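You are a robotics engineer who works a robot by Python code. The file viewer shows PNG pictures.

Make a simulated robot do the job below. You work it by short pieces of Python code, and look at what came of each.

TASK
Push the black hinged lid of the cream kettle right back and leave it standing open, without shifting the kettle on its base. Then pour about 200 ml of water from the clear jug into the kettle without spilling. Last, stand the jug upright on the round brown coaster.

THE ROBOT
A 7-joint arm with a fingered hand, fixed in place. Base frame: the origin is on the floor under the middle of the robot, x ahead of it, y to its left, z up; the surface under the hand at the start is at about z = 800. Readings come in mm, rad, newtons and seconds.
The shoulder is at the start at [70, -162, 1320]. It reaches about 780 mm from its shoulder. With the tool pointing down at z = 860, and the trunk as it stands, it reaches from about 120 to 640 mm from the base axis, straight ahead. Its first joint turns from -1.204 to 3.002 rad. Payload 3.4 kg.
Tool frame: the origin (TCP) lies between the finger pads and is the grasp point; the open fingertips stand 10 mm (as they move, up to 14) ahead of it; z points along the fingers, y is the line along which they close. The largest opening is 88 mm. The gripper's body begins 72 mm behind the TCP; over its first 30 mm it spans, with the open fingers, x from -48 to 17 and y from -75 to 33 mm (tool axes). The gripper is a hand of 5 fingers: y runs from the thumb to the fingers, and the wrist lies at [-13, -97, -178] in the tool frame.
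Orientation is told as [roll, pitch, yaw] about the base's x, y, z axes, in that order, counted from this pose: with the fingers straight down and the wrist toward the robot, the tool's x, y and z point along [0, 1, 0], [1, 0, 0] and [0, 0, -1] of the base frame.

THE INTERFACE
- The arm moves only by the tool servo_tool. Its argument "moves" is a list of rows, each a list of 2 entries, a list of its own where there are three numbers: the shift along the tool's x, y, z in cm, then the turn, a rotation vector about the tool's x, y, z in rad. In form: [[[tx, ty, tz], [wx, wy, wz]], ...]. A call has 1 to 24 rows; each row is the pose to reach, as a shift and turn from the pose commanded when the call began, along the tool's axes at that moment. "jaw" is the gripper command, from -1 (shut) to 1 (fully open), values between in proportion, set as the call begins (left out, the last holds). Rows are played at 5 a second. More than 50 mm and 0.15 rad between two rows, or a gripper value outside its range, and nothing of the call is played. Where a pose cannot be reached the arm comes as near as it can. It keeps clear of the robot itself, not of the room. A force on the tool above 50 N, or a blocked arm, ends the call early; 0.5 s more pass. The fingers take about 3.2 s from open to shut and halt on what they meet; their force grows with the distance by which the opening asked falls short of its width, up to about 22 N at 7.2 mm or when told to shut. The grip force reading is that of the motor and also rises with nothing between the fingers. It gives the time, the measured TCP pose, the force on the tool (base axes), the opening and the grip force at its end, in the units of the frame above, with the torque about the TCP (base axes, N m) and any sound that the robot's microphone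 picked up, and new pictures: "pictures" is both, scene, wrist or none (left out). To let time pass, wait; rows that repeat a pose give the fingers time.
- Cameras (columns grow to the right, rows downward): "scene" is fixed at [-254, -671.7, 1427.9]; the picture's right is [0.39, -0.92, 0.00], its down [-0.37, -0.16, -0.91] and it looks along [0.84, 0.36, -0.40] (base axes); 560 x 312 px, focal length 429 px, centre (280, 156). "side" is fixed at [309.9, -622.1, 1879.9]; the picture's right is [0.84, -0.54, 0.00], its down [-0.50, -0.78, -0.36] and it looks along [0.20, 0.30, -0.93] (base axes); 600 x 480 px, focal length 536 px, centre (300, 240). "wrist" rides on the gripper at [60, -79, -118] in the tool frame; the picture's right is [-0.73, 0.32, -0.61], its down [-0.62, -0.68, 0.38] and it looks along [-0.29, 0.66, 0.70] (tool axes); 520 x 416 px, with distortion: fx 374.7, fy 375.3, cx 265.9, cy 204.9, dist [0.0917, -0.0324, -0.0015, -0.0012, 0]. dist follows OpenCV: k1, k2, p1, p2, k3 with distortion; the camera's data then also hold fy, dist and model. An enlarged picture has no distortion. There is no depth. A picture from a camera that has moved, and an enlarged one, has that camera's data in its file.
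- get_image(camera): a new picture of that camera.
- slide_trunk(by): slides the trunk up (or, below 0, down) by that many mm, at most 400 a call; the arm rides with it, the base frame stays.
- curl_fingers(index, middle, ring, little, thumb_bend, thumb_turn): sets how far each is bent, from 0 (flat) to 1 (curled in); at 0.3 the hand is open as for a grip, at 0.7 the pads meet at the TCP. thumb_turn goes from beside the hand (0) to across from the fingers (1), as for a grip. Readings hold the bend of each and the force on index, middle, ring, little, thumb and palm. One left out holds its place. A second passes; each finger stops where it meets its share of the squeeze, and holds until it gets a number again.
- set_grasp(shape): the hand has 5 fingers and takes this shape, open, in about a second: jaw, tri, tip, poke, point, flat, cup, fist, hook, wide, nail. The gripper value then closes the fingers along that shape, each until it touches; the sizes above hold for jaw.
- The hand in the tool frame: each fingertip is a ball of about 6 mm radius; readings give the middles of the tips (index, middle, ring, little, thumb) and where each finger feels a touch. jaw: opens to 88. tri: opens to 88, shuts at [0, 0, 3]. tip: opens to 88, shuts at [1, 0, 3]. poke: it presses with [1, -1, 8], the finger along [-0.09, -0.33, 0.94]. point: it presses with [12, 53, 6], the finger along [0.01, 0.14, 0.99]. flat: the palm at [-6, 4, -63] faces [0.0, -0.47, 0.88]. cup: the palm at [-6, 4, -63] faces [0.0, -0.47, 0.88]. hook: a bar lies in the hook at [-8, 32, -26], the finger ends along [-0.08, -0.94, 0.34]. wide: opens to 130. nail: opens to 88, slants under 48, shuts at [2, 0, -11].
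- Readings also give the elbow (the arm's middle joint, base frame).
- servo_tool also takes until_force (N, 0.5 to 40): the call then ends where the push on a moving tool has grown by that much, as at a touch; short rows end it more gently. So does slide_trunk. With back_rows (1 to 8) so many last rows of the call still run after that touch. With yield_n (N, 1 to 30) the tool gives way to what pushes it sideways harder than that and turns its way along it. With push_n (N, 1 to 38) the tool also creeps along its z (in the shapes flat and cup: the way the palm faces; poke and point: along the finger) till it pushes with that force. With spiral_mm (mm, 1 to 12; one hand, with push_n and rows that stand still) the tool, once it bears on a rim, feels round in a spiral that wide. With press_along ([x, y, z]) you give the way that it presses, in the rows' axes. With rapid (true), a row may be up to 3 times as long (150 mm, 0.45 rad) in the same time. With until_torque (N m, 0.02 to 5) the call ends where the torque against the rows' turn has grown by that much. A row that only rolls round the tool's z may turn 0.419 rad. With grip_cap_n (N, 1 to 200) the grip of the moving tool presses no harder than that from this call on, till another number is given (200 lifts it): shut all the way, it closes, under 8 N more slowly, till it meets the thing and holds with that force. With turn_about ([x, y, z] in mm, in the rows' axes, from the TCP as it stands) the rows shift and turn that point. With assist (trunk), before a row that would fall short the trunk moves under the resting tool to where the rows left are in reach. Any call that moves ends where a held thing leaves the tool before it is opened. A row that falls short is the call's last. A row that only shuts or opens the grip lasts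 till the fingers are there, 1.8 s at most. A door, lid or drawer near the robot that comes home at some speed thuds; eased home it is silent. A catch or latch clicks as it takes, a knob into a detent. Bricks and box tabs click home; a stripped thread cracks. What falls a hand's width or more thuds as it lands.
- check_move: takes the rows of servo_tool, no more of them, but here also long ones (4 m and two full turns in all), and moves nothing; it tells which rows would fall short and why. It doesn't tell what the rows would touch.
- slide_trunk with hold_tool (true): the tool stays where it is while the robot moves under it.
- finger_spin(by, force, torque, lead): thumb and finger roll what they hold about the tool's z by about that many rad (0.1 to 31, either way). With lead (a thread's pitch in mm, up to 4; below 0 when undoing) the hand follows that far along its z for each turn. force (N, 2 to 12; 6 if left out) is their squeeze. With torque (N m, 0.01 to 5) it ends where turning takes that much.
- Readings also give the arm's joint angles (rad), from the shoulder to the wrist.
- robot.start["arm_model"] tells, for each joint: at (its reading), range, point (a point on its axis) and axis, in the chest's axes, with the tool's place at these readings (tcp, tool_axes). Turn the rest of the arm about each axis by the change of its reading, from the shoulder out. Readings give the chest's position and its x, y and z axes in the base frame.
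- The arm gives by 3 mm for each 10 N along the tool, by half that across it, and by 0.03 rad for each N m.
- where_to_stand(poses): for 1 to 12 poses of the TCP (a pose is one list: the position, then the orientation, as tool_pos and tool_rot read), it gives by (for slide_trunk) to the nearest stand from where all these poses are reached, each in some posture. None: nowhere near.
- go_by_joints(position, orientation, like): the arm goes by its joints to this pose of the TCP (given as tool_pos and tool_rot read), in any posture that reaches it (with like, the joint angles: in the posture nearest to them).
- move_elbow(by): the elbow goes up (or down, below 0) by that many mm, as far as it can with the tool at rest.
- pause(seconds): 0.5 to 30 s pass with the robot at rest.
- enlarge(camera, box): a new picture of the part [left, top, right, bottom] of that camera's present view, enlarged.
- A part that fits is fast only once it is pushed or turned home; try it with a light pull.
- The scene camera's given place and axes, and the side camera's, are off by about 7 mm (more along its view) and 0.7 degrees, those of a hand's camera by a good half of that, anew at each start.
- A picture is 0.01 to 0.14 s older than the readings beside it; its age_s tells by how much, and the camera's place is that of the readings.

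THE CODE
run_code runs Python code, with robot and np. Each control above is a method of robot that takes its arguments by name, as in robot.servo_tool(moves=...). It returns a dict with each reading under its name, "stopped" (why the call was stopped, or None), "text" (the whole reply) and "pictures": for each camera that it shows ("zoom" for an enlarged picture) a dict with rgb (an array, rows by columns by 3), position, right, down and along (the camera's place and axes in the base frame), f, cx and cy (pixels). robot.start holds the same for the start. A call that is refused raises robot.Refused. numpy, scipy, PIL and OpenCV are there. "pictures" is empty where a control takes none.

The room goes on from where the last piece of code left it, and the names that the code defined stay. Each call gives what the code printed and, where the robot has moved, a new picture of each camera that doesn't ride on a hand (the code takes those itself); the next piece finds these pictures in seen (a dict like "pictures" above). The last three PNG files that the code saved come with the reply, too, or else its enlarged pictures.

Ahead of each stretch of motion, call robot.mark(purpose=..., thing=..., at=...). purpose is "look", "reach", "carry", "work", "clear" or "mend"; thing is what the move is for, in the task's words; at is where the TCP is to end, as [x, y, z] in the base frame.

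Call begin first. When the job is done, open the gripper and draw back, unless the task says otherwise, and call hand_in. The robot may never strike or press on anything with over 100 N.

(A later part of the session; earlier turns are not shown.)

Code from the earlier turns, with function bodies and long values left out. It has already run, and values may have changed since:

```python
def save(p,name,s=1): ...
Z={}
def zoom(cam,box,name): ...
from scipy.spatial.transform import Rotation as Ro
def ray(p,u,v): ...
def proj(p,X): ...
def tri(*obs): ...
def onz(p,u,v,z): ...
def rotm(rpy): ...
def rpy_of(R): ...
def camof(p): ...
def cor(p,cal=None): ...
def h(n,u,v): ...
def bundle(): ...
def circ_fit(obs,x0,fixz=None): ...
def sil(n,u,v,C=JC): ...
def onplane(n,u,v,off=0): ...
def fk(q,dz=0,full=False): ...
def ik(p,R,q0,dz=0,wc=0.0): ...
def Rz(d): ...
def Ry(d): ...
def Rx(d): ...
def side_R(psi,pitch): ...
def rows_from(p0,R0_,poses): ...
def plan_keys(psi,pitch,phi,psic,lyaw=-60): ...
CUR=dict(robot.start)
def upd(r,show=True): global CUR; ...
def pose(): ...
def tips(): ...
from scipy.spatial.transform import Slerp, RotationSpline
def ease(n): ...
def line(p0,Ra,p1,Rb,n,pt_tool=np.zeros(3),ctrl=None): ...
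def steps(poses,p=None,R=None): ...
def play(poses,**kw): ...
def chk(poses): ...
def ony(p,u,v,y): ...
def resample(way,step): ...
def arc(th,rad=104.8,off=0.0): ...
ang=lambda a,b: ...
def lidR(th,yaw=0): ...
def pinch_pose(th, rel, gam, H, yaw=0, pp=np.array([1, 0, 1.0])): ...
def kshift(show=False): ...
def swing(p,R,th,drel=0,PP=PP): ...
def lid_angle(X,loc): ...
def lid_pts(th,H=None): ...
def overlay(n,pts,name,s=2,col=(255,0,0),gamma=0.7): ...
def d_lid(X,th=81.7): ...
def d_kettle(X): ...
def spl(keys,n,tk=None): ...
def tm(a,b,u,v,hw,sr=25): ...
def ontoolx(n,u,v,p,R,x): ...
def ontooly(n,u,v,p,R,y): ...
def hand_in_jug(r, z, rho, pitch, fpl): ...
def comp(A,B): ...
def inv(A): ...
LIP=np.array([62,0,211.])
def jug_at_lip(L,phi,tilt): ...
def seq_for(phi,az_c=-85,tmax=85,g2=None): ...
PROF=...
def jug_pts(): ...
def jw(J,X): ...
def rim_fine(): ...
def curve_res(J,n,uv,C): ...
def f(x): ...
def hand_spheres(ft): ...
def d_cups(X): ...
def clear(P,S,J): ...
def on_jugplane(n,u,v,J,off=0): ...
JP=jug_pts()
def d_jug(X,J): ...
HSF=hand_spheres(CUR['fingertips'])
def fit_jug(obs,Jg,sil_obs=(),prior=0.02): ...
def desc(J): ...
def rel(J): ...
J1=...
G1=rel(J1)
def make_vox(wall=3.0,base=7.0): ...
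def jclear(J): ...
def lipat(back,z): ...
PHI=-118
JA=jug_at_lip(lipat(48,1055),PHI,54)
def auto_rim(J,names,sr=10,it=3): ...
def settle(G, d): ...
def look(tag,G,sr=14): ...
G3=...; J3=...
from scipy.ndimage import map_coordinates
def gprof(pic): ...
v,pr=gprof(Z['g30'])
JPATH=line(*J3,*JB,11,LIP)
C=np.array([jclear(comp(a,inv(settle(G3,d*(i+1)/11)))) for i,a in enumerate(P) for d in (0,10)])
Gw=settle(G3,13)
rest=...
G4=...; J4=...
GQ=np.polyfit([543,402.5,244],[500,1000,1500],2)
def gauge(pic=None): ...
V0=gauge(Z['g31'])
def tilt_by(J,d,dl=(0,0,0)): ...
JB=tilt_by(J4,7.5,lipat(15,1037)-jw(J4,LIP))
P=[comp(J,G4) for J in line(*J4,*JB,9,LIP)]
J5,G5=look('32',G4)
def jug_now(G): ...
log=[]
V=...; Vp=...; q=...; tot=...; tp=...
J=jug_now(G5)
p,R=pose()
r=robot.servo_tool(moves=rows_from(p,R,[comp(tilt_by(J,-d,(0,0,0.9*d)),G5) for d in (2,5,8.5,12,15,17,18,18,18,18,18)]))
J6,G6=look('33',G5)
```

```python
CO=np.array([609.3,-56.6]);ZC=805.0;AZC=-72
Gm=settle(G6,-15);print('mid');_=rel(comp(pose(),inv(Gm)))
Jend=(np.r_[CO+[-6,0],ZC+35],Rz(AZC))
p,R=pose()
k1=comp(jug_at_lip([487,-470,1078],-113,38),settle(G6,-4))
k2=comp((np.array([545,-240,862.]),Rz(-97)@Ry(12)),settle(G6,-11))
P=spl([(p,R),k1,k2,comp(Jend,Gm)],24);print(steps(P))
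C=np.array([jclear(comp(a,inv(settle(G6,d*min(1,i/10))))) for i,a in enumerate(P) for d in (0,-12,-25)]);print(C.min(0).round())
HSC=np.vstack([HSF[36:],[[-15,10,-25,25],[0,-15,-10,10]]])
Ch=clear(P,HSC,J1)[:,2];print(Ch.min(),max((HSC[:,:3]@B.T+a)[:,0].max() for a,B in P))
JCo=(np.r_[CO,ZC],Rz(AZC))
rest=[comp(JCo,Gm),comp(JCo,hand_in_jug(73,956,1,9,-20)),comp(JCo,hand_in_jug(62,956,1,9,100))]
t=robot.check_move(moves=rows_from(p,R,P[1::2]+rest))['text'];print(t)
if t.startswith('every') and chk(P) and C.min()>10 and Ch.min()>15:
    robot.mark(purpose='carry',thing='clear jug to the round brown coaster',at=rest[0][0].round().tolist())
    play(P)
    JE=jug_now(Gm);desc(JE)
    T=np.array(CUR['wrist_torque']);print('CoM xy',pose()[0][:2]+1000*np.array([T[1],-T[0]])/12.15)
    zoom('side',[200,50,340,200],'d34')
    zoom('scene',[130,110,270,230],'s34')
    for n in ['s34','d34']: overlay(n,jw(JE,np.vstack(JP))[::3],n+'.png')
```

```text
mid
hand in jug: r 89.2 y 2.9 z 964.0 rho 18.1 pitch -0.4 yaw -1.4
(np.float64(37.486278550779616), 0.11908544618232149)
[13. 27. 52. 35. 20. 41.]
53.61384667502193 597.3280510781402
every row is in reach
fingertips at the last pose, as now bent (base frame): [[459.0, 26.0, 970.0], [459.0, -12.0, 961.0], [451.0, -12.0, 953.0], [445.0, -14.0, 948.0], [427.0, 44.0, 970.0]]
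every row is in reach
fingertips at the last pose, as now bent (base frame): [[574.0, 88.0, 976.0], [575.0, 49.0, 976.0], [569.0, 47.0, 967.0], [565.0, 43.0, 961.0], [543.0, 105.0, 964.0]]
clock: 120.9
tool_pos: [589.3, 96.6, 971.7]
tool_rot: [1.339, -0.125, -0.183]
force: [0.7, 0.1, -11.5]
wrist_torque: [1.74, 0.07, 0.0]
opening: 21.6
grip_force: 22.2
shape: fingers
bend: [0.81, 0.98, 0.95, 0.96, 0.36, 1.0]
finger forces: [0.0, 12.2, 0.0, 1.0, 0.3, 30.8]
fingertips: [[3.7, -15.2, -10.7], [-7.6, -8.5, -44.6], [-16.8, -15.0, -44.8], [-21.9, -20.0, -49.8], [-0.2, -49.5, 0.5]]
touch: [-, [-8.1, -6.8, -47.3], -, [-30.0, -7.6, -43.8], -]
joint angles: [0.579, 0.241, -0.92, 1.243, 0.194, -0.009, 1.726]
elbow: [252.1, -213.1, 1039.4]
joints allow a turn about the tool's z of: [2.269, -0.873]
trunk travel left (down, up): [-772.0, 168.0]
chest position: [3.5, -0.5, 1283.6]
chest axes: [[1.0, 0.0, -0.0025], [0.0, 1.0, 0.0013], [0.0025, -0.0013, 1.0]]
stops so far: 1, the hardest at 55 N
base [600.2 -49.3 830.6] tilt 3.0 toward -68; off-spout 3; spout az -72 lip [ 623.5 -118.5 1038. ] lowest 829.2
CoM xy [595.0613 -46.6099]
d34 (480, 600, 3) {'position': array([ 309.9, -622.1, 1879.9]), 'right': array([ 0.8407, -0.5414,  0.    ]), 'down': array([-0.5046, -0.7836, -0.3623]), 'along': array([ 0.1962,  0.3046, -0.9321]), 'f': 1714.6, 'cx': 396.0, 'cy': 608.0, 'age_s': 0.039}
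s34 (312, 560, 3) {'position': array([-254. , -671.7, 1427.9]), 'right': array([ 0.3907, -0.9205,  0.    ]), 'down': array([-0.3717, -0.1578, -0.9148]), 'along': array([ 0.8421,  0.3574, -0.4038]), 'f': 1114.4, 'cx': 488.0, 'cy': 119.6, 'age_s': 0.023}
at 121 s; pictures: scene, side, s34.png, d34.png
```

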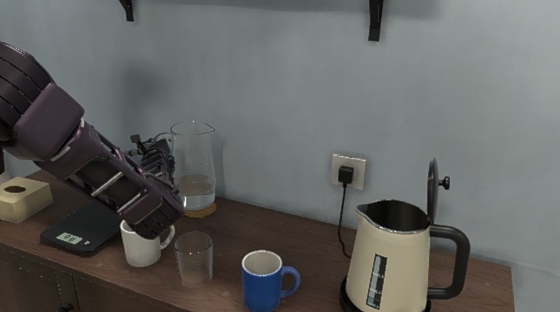

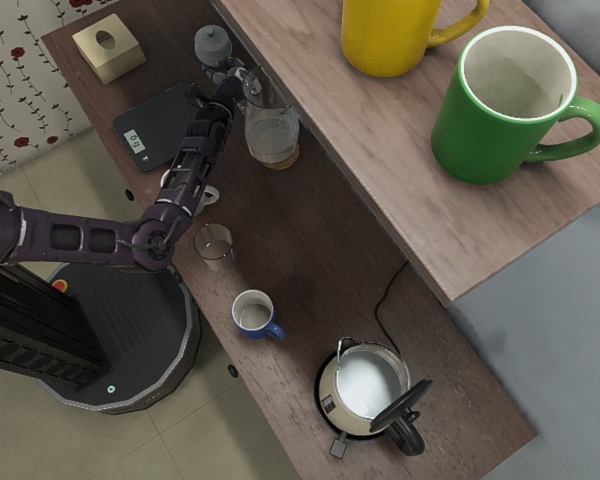

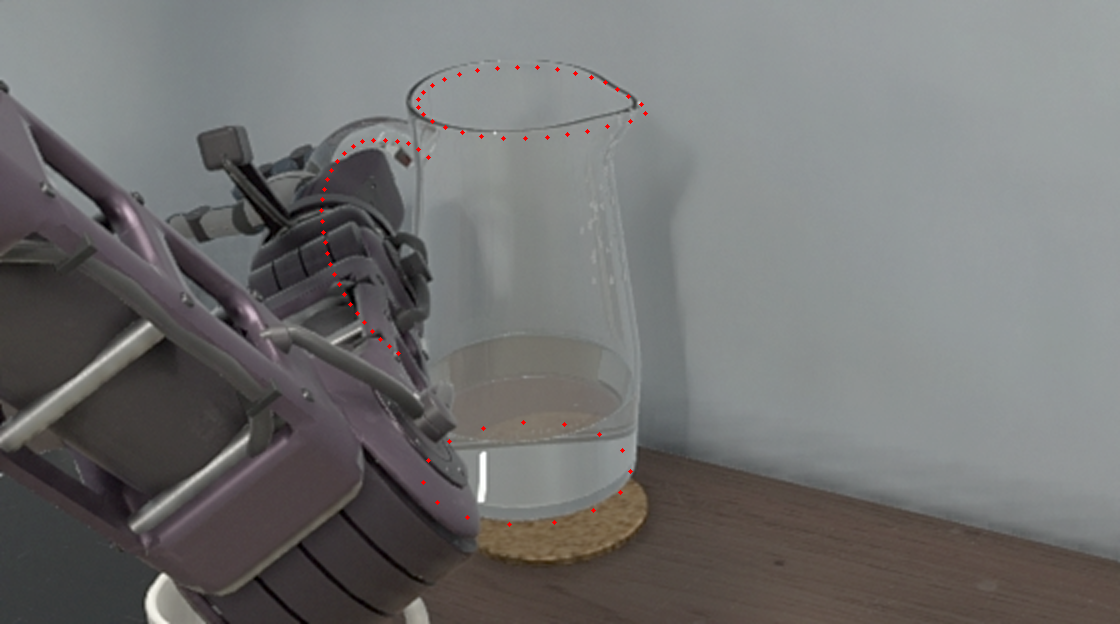

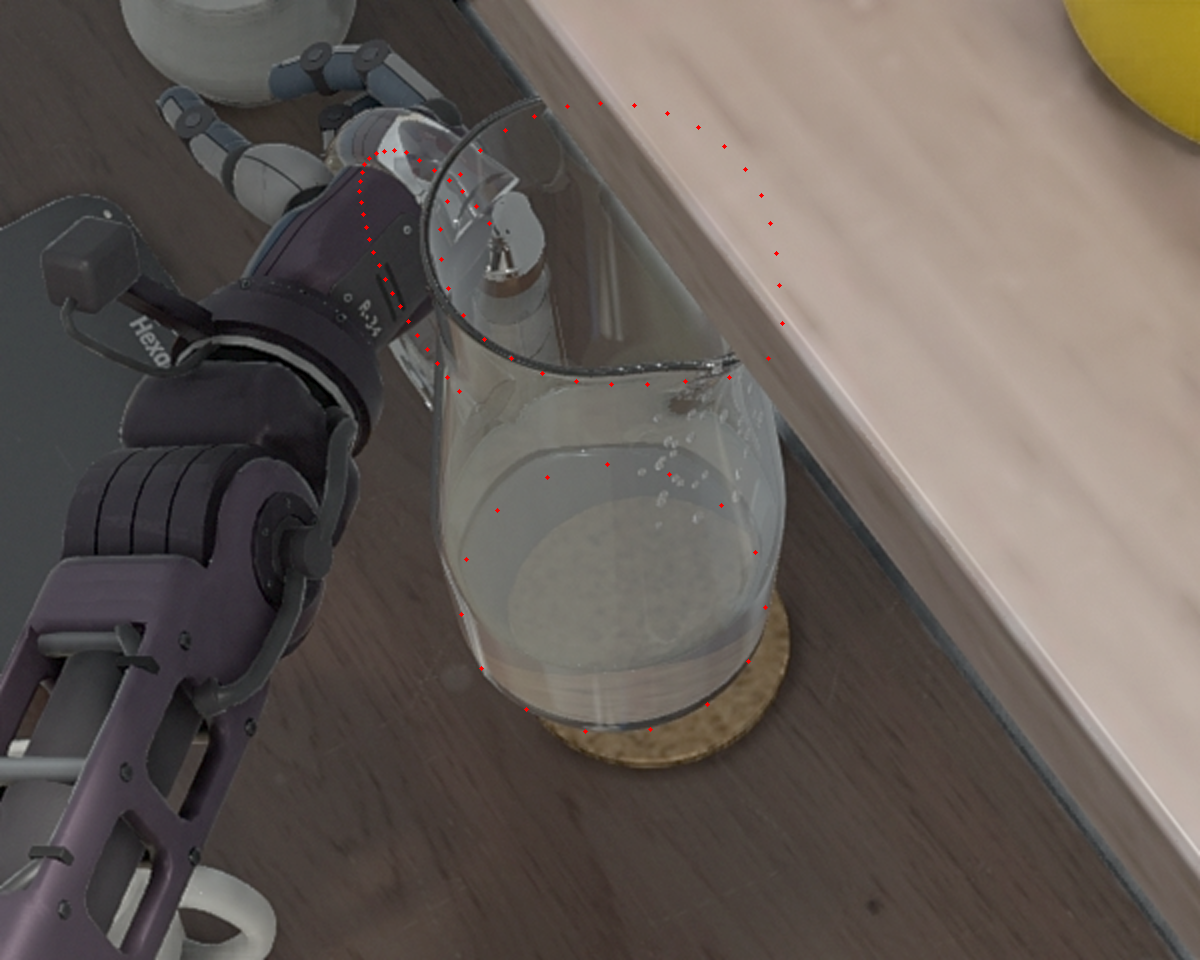

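```python
print(desc(JE))
print(CUR['text'])
```

```text
base [600.2 -49.3 830.6] tilt 3.0 toward -68; off-spout 3; spout az -72 lip [ 623.5 -118.5 1038. ] lowest 829.2
None
clock: 120.9
tool_pos: [589.3, 96.6, 971.7]
tool_rot: [1.339, -0.125, -0.183]
force: [0.7, 0.1, -11.5]
wrist_torque: [1.74, 0.07, 0.0]
opening: 21.6
grip_force: 22.2
shape: fingers
bend: [0.81, 0.98, 0.95, 0.96, 0.36, 1.0]
finger forces: [0.0, 12.2, 0.0, 1.0, 0.3, 30.8]
fingertips: [[3.7, -15.2, -10.7], [-7.6, -8.5, -44.6], [-16.8, -15.0, -44.8], [-21.9, -20.0, -49.8], [-0.2, -49.5, 0.5]]
touch: [-, [-8.1, -6.8, -47.3], -, [-30.0, -7.6, -43.8], -]
joint angles: [0.579, 0.241, -0.92, 1.243, 0.194, -0.009, 1.726]
elbow: [252.1, -213.1, 1039.4]
joints allow a turn about the tool's z of: [2.269, -0.873]
trunk travel left (down, up): [-772.0, 168.0]
chest position: [3.5, -0.5, 1283.6]
chest axes: [[1.0, 0.0, -0.0025], [0.0, 1.0, 0.0013], [0.0025, -0.0013, 1.0]]
stops so far: 1, the hardest at 55 N
at 121 s; pictures: none, as the robot has not moved
```

```python
JF=auto_rim(JE,['s34','d34'],sr=10)
desc(JF)
GF=rel(JF)
print(type(JP),[np.shape(a) for a in JP])
th=np.radians(np.arange(0,360,6))
COP=np.c_[CO[0]+50*np.cos(th),CO[1]+50*np.sin(th),np.full(len(th),ZC)]
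pts=np.vstack([jw(JF,np.vstack(JP)),COP])
overlay('s34',pts,'o1.png');overlay('d34',pts,'o2.png')
print(PROF)
```

```text
auto n 60 med 0.48
base [600.5 -52.8 835. ] tilt 1.0 toward -85; off-spout -7; spout az -78 lip [ 614.1 -116.9 1045. ] lowest 835.6
hand in jug: r 86.6 y -4.0 z 962.6 rho 16.0 pitch 0.0 yaw 4.3
<class 'tuple'> [(90, 3), (45, 3), (90, 3)]
[[  0.   54.5]
 [ 23.   57.4]
 [ 46.   59.1]
 [ 64.   59.7]
 [ 80.   58.5]
 [103.   56. ]
 [134.   52.5]
 [155.   50.3]
 [175.   48.6]
 [187.   49.1]
 [211.   50.5]]
at 121 s; pictures: o1.png, o2.png
```

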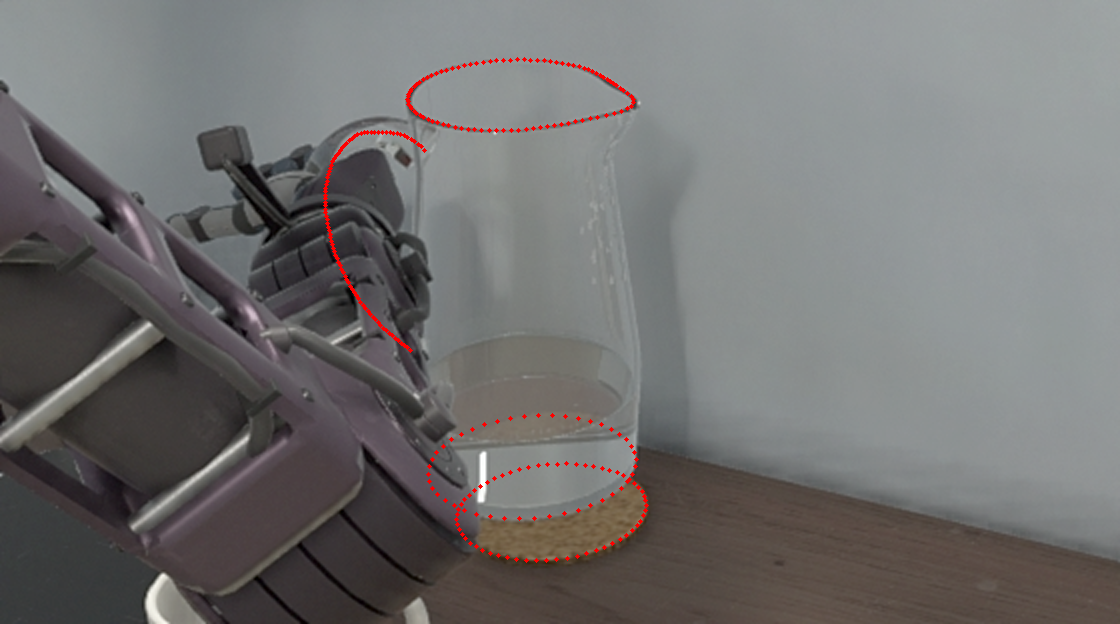

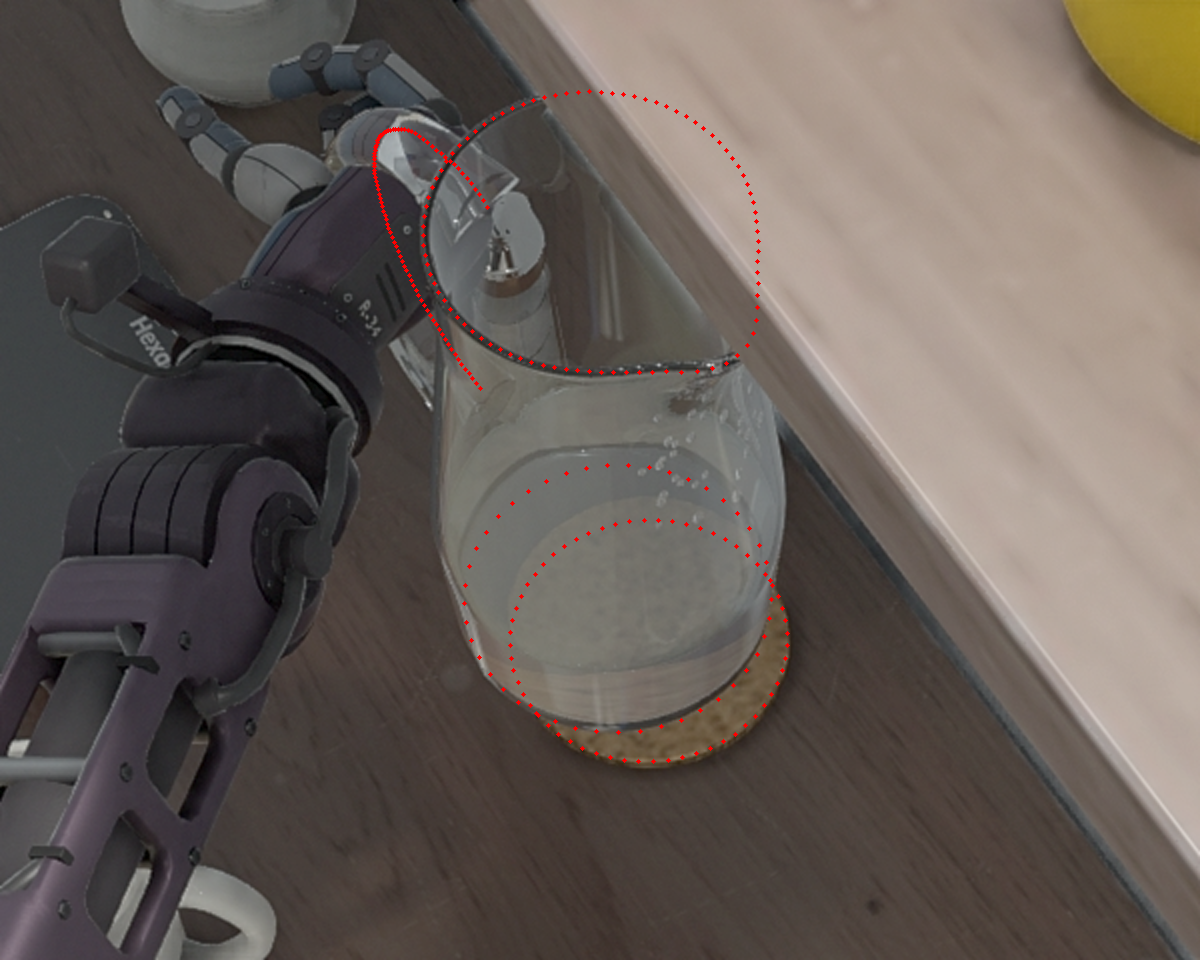

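```python
rel(JE)
overlay('s34',np.zeros((0,3)),'o1.png');overlay('d34',np.zeros((0,3)),'o2.png')
```

```text
hand in jug: r 89.2 y 2.9 z 964.0 rho 18.1 pitch -0.4 yaw -1.4
at 121 s; pictures: o1.png, o2.png
```

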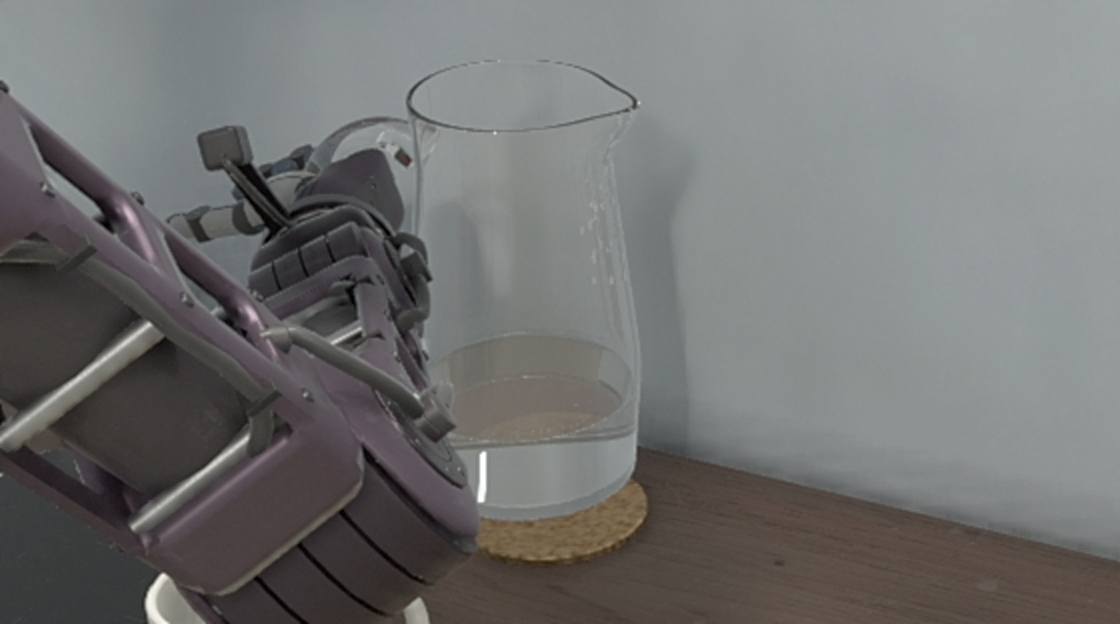

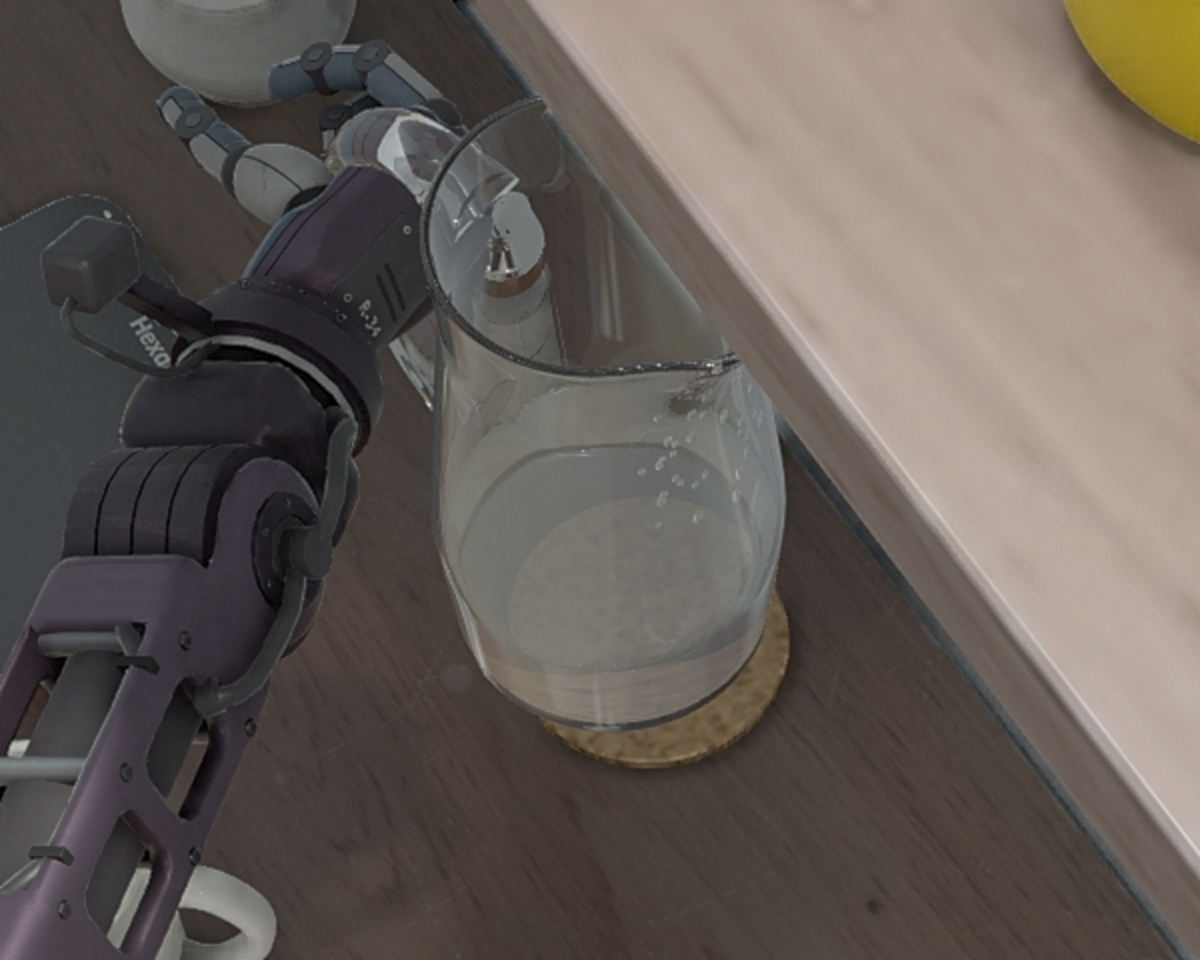

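```python
obs=[('s34',[(408,103),(415,85),(440,71),(470,63),(510,60),(580,70),(610,85),(636,101),(615,113),(590,120),(545,129),(495,132),(440,126),(417,116)]),
     ('d34',[(538,100),(500,113),(470,136),(445,168),(430,205),(426,245),(433,282),(452,318),(480,343),(520,362),(570,371),(620,372),(660,368),(700,366),(730,361)])]
sil=[('s34',[(637,460),(639,400),(520,520),(580,511),(620,491),(633,320)]),('d34',[(486,677),(540,714),(600,729),(660,722),(710,697),(785,490),(438,530),(435,450),(765,630),(460,620)])]
JF2=fit_jug(obs,JE,sil)
desc(JF2);GF2=rel(JF2)
r=robot.get_image(camera='wrist');Z['w35']=r['pictures']['wrist']
overlay('w35',np.vstack([jw(JF2,np.vstack(JP))]),'o1.png')
overlay('w35',np.vstack([jw(JE,np.vstack(JP))]),'o2.png')
overlay('d34',np.vstack([jw(JF2,np.vstack(JP)),COP]),'o3.png')
```

```text
res [-0.  -0.4 -0.7 -0.8 -0.3  0.8  1.2  0.1  0.6  0.   0.4  0.5 -0.3 -0.5  0.2 -0.4  0.1  0.7  1.1  0.9  0.1 -0.8 -0.7 -0.2  0.4  0.   0.2 -0.  -0.5  1.6 -0.2
 -0.1  0.1  0.7 -1.6  1.4  0.2 -0.1 -0.4 -0.9 -0.4 -1.4 -1.4  0.2  0.1]
base [601.2 -49.9 834.4] tilt 1.7 toward -94; off-spout -22; spout az -72 lip [ 620.  -115.2 1043.6] lowest 834.3
hand in jug: r 85.9 y 4.5 z 962.2 rho 16.7 pitch 0.4 yaw -1.5
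at 121 s; pictures: o1.png, o2.png, o3.png
```

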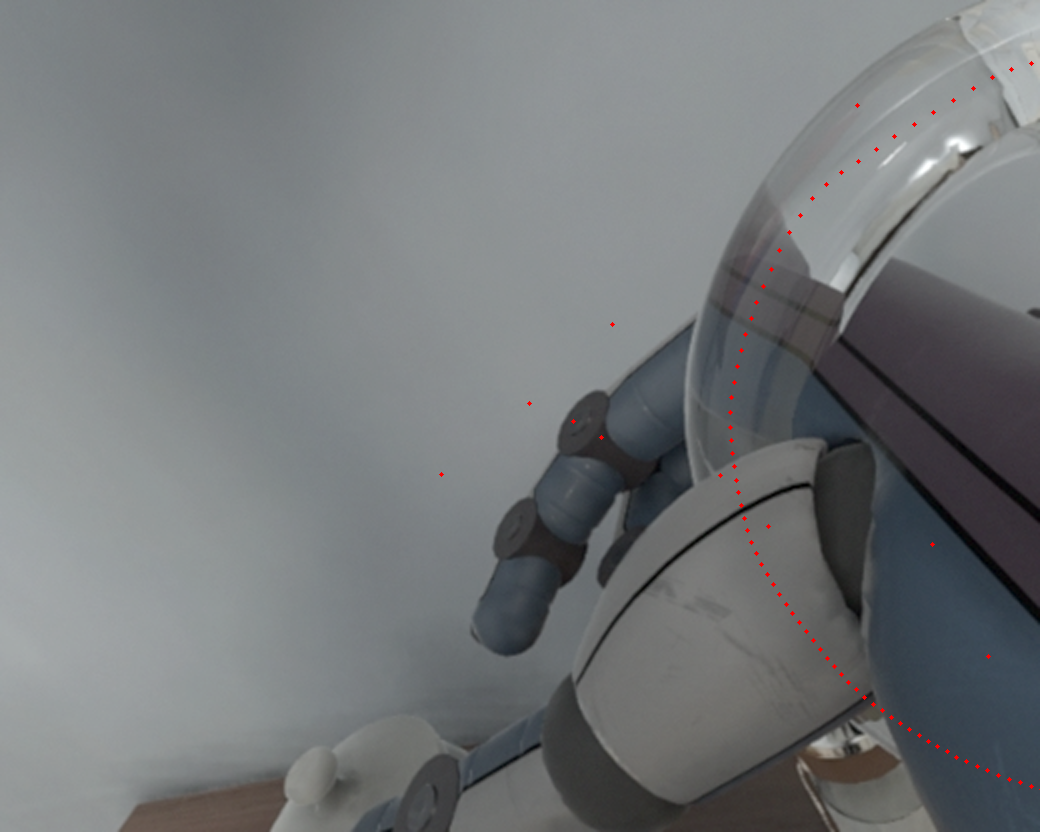

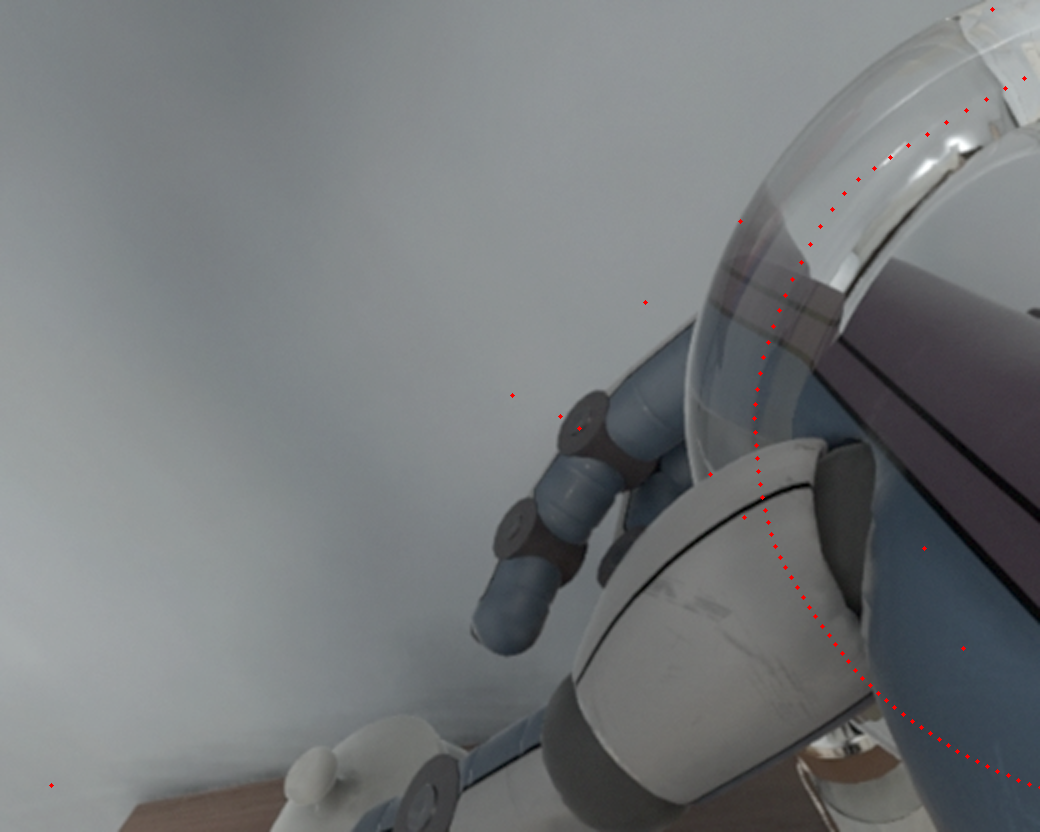

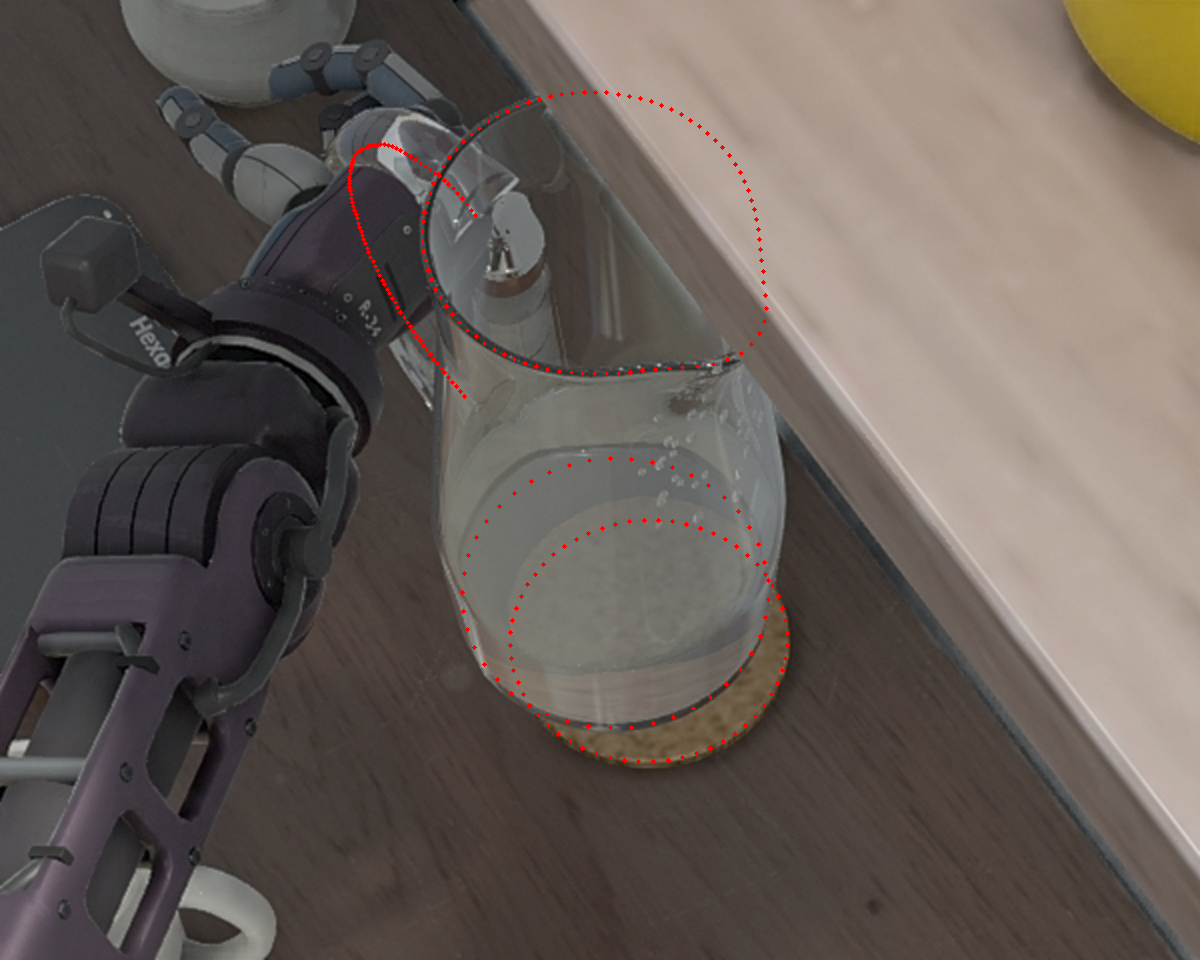

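```python
def mixp(A,B,s):
    return A[0]+(B[0]-A[0])*s, Slerp([0,1],Ro.from_matrix([A[1],B[1]]))(s).as_matrix()
JN=mixp(JF2,JF,0.25);desc(JN);GN=rel(JN)
az=np.degrees(np.arctan2(JN[1][1,0],JN[1][0,0]))
JT=(np.array([609.3,-57.2,ZC]),Rz(az))
P=[];JJ=[]
for s,h in [(0.15,28.5),(0.4,26),(0.65,22.5),(0.85,18.5),(0.96,14.5),(1,10.5),(1,7.2),(1,4.6),(1,2.6),(1,1.1),(1,0)]:
    J=mixp(JN,JT,s);J=(np.r_[J[0][:2],ZC+h],J[1]);JJ.append(J);P.append(comp(J,GN))
# take the sag out: the command turns the way the load had bent the arm
tq=np.array(CUR['wrist_torque']);ax=tq/np.linalg.norm(tq)
pe,Re=P[-1]
for s in (0.2,0.4,0.6,0.8,1.0):
    P.append((pe+[0,0,-1.8*s],Ro.from_rotvec(ax*0.05*s).as_matrix()@Re))
print(np.array([jclear(J) for J in JJ]).round(0))
print(clear(P,HSF,JT)[:,2].round(0))
ok=chk(P)
if ok:
    robot.mark(purpose='carry',thing='clear jug onto the round brown coaster',at=[float(x) for x in P[-1][0].round(0)])
    play(P,until_force=11)
    zoom('scene',[130,110,270,230],'s35');zoom('side',[200,50,340,200],'d35')
```

```text
base [601.  -50.7 834.6] tilt 1.5 toward -93; off-spout -20; spout az -73 lip [ 618.5 -115.7 1043.9] lowest 834.6
hand in jug: r 86.2 y 2.4 z 962.3 rho 16.5 pitch 0.3 yaw -0.0
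[[ 32. 433. 537.  50.  28. 315.]
 [ 30. 432. 538.  51.  26. 314.]
 [ 27. 430. 538.  52.  24. 313.]
 [ 23. 428. 539.  51.  22. 313.]
 [ 19. 426. 539.  49.  21. 312.]
 [ 15. 425. 540.  48.  21. 312.]
 [ 12. 423. 540.  47.  21. 311.]
 [  9. 423. 540.  46.  21. 311.]
 [  7. 422. 540.  45.  21. 311.]
 [  6. 421. 541.  45.  21. 311.]
 [  5. 421. 541.  45.  21. 311.]]
[50. 49. 47. 44. 41. 37. 34. 32. 30. 29. 28. 27. 26. 26. 25. 24.]
every row is in reach
fingertips at the last pose, as now bent (base frame): [[583.0, 83.0, 940.0], [583.0, 47.0, 940.0], [577.0, 46.0, 930.0], [573.0, 41.0, 925.0], [552.0, 100.0, 930.0]]
clock: 124.7
tool_pos: [598.3, 91.6, 938.8]
tool_rot: [1.303, -0.149, -0.185]
force: [-0.1, -0.2, -5.7]
wrist_torque: [1.22, 0.15, -0.02]
opening: 21.6
grip_force: 18.5
shape: fingers
bend: [0.81, 0.98, 0.95, 0.96, 0.36, 1.0]
finger forces: [0.0, 11.1, 0.0, 0.5, 0.4, 25.3]
fingertips: [[3.7, -15.2, -10.7], [-7.6, -8.5, -44.6], [-16.8, -15.0, -44.8], [-21.9, -20.0, -49.8], [-0.2, -49.5, 0.5]]
touch: [-, [-8.5, -7.0, -48.0], -, [-31.5, -6.8, -44.2], [6.4, -14.9, -64.1]]
joint angles: [0.604, 0.197, -0.948, 1.052, 0.19, 0.117, 1.695]
elbow: [261.4, -199.2, 1038.9]
joints allow a turn about the tool's z of: [2.094, -0.524]
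trunk travel left (down, up): [-772.0, 168.0]
chest position: [2.3, -0.8, 1284.5]
chest axes: [[1.0, 0.0, -0.0018], [0.0, 1.0, 0.001], [0.0018, -0.001, 1.0]]
stops so far: 1, the hardest at 55 N
s35 (312, 560, 3) {'position': array([-254. , -671.7, 1427.9]), 'right': array([ 0.3907, -0.9205,  0.    ]), 'down': array([-0.3717, -0.1578, -0.9148]), 'along': array([ 0.8421,  0.3574, -0.4038]), 'f': 1114.4, 'cx': 488.0, 'cy': 119.6, 'age_s': 0.034}
d35 (480, 600, 3) {'position': array([ 309.9, -622.1, 1879.9]), 'right': array([ 0.8407, -0.5414,  0.    ]), 'down': array([-0.5046, -0.7836, -0.3623]), 'along': array([ 0.1962,  0.3046, -0.9321]), 'f': 1714.6, 'cx': 396.0, 'cy': 608.0, 'age_s': 0.017}
at 125 s; pictures: scene, side, s35.png, d35.png
```

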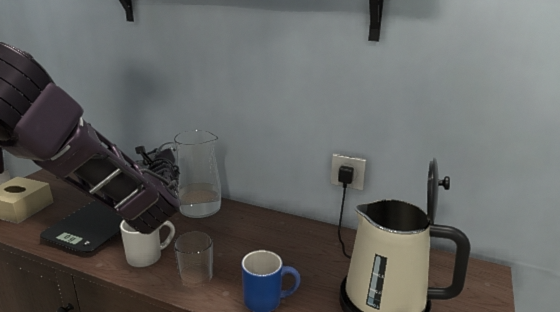

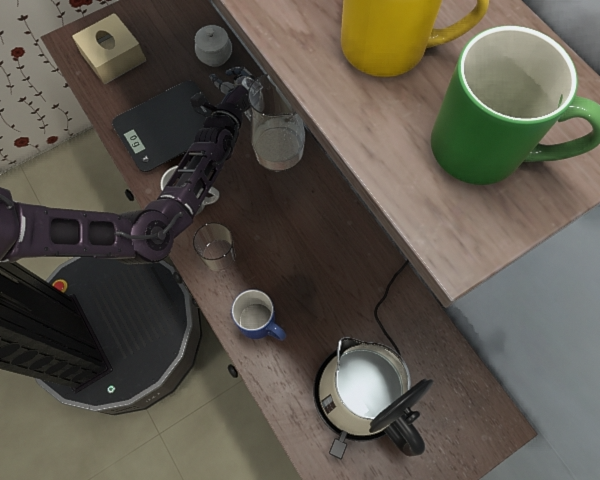

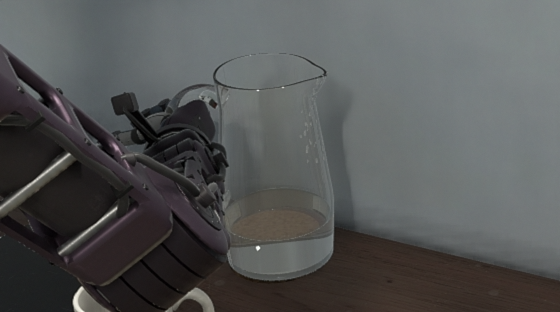

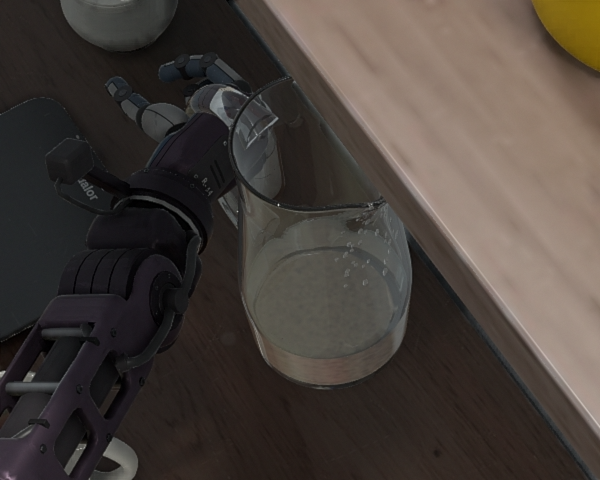

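```python
print(CUR['stopped'])
p,R=pose()
for a,B in P[8:]: print(a.round(1),np.round(rpy_of(B),3),(Ro.from_matrix(R@B.T).as_rotvec()*57.3).round(2))
Jp=jug_now(GN);desc(Jp)
J5=auto_rim(Jp,['s35','d35'],sr=8);desc(J5);G5=rel(J5)
overlay('s35',np.vstack([jw(J5,np.vstack(JP)),COP]),'o1.png');overlay('d35',np.vstack([jw(J5,np.vstack(JP)),COP]),'o2.png')
```

```text
None
[597.8  93.7 940.7] [ 1.312 -0.129 -0.179] [-0.73 -1.06 -0.39]
[597.8  93.7 939.2] [ 1.312 -0.129 -0.179] [-0.73 -1.06 -0.39]
[597.8  93.7 938.1] [ 1.312 -0.129 -0.179] [-0.73 -1.06 -0.39]
[597.8  93.7 937.8] [ 1.322 -0.126 -0.181] [-1.3  -1.08 -0.39]
[597.8  93.7 937.4] [ 1.332 -0.124 -0.182] [-1.87 -1.1  -0.4 ]
[597.8  93.7 937.1] [ 1.342 -0.122 -0.183] [-2.44 -1.12 -0.4 ]
[597.8  93.7 936.7] [ 1.351 -0.12  -0.184] [-3.02 -1.15 -0.41]
[597.8  93.7 936.3] [ 1.361 -0.117 -0.186] [-3.59 -1.17 -0.41]
base [611.3 -61.  807.8] tilt 1.3 toward 145; off-spout -141; spout az -74 lip [ 624.7 -117.8 1019.8] lowest 808.1
auto n 56 med 0.41
base [610.8 -65.  808. ] tilt 1.7 toward 110; off-spout -172; spout az -77 lip [ 622.1 -119.5 1020.7] lowest 807.8
hand in jug: r 87.7 y -3.6 z 963.4 rho 15.7 pitch -0.4 yaw 3.7
at 125 s; pictures: o1.png, o2.png
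```

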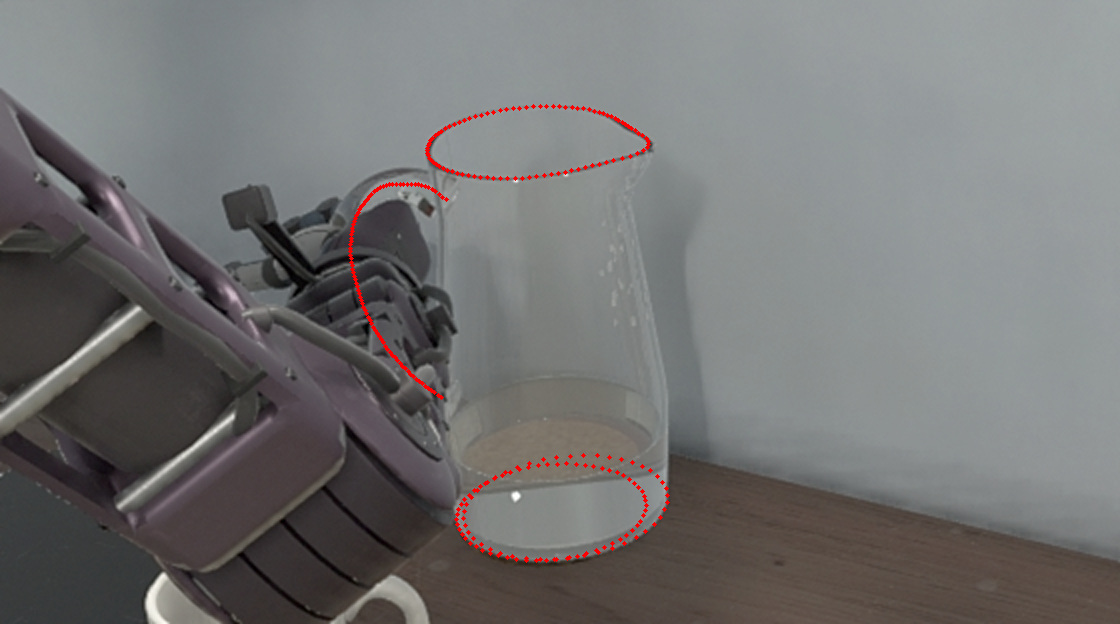

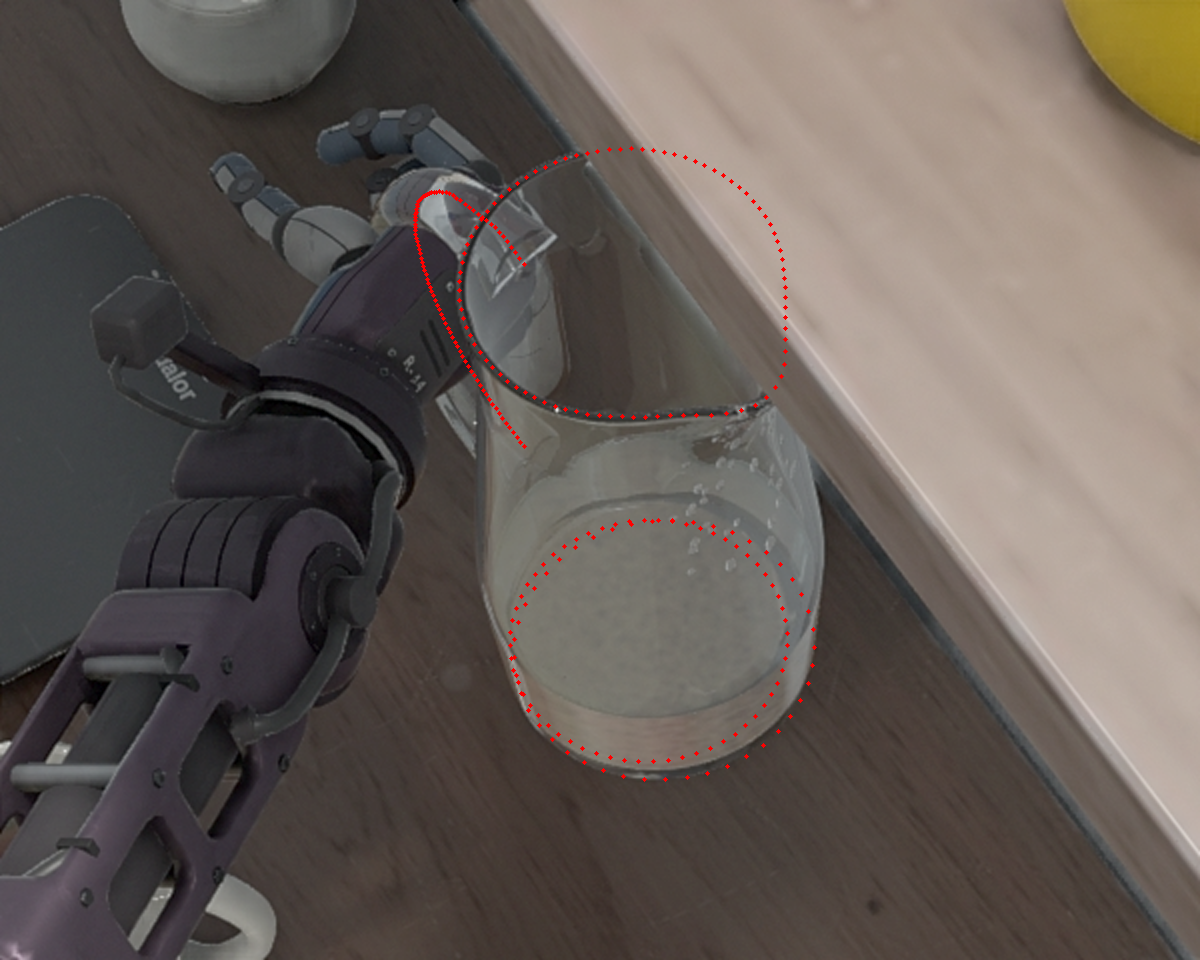

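```python
p,R=pose()
a=np.radians(118);e=np.array([CO[0]+50*np.cos(a),CO[1]+50*np.sin(a),ZC]);axl=np.array([np.sin(a),-np.cos(a),0])
tq=np.array(CUR['wrist_torque']);ax=tq/np.linalg.norm(tq)
P=[]
for s,u in [(0.35,0),(0.75,0.05),(1,0.25),(1,0.55),(1,0.8),(1,1)]:
    M=Ro.from_rotvec(axl*np.radians(1.4)*s).as_matrix()
    P.append((e+M@(p-e)+[0,0,-1.2*u],Ro.from_rotvec(ax*0.036*u).as_matrix()@M@R))
print(P[-1][0].round(1),np.round(rpy_of(P[-1][1]),3))
if chk(P):
    robot.mark(purpose='carry',thing='clear jug onto the round brown coaster',at=[float(x) for x in P[-1][0].round(0)])
    play(P,until_force=9)
    zoom('scene',[130,110,270,230],'s36');zoom('side',[200,50,340,200],'d36')
    Jp=jug_now(GN);desc(Jp)
    J6=auto_rim(Jp,['s36','d36'],sr=8);desc(J6);G6=rel(J6)
    overlay('s36',COP,'o1.png');overlay('d36',COP,'o2.png')
```

```text
[599.8  88.7 939.7] [ 1.357 -0.123 -0.193]
every row is in reach
fingertips at the last pose, as now bent (base frame): [[584.0, 80.0, 941.0], [585.0, 44.0, 939.0], [579.0, 43.0, 928.0], [575.0, 39.0, 923.0], [554.0, 97.0, 932.0]]
clock: 126.9
tool_pos: [599.8, 88.4, 940.4]
tool_rot: [1.311, -0.128, -0.187]
force: [0.2, 0.2, -8.9]
wrist_torque: [1.3, 0.09, 0.04]
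opening: 21.6
grip_force: 19.9
shape: fingers
bend: [0.81, 0.98, 0.95, 0.96, 0.36, 1.0]
finger forces: [0.0, 11.8, 0.1, 1.3, 0.2, 26.0]
fingertips: [[3.7, -15.2, -10.7], [-7.6, -8.5, -44.6], [-16.8, -15.0, -44.8], [-21.9, -20.0, -49.8], [-0.2, -49.5, 0.5]]
touch: [-, [-7.5, -6.0, -48.3], -, [-31.3, -6.9, -43.9], [6.7, -15.3, -64.3]]
joint angles: [0.613, 0.211, -0.96, 1.061, 0.211, 0.112, 1.712]
elbow: [259.4, -205.7, 1043.7]
joints allow a turn about the tool's z of: [2.094, -0.524]
trunk travel left (down, up): [-772.0, 168.0]
chest position: [2.3, -0.9, 1284.3]
chest axes: [[1.0, -0.0001, -0.0018], [0.0001, 1.0, 0.0011], [0.0018, -0.0011, 1.0]]
stops so far: 1, the hardest at 55 N
stopped in row 6: the force on the tool changed by as much as was asked; the commanded pose now lies on the row's line, as far along as the tool got
s36 (312, 560, 3) {'position': array([-254. , -671.7, 1427.9]), 'right': array([ 0.3907, -0.9205,  0.    ]), 'down': array([-0.3717, -0.1578, -0.9148]), 'along': array([ 0.8421,  0.3574, -0.4038]), 'f': 1114.4, 'cx': 488.0, 'cy': 119.6, 'age_s': 0.024}
d36 (480, 600, 3) {'position': array([ 309.9, -622.1, 1879.9]), 'right': array([ 0.8407, -0.5414,  0.    ]), 'down': array([-0.5046, -0.7836, -0.3623]), 'along': array([ 0.1962,  0.3046, -0.9321]), 'f': 1714.6, 'cx': 396.0, 'cy': 608.0, 'age_s': 0.04}
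base [610.1 -62.7 807.4] tilt 0.1 toward 56; off-spout 130; spout az -74 lip [ 627.6 -122.  1018.5] lowest 808.8
auto n 49 med 0.41
base [611.3 -66.5 807.3] tilt 1.0 toward 98; off-spout 175; spout az -77 lip [ 625.  -123.3 1019.3] lowest 807.9
hand in jug: r 87.5 y -2.6 z 963.9 rho 15.6 pitch 0.2 yaw 3.1
at 127 s; pictures: scene, side, d36.png, o1.png, o2.png
```

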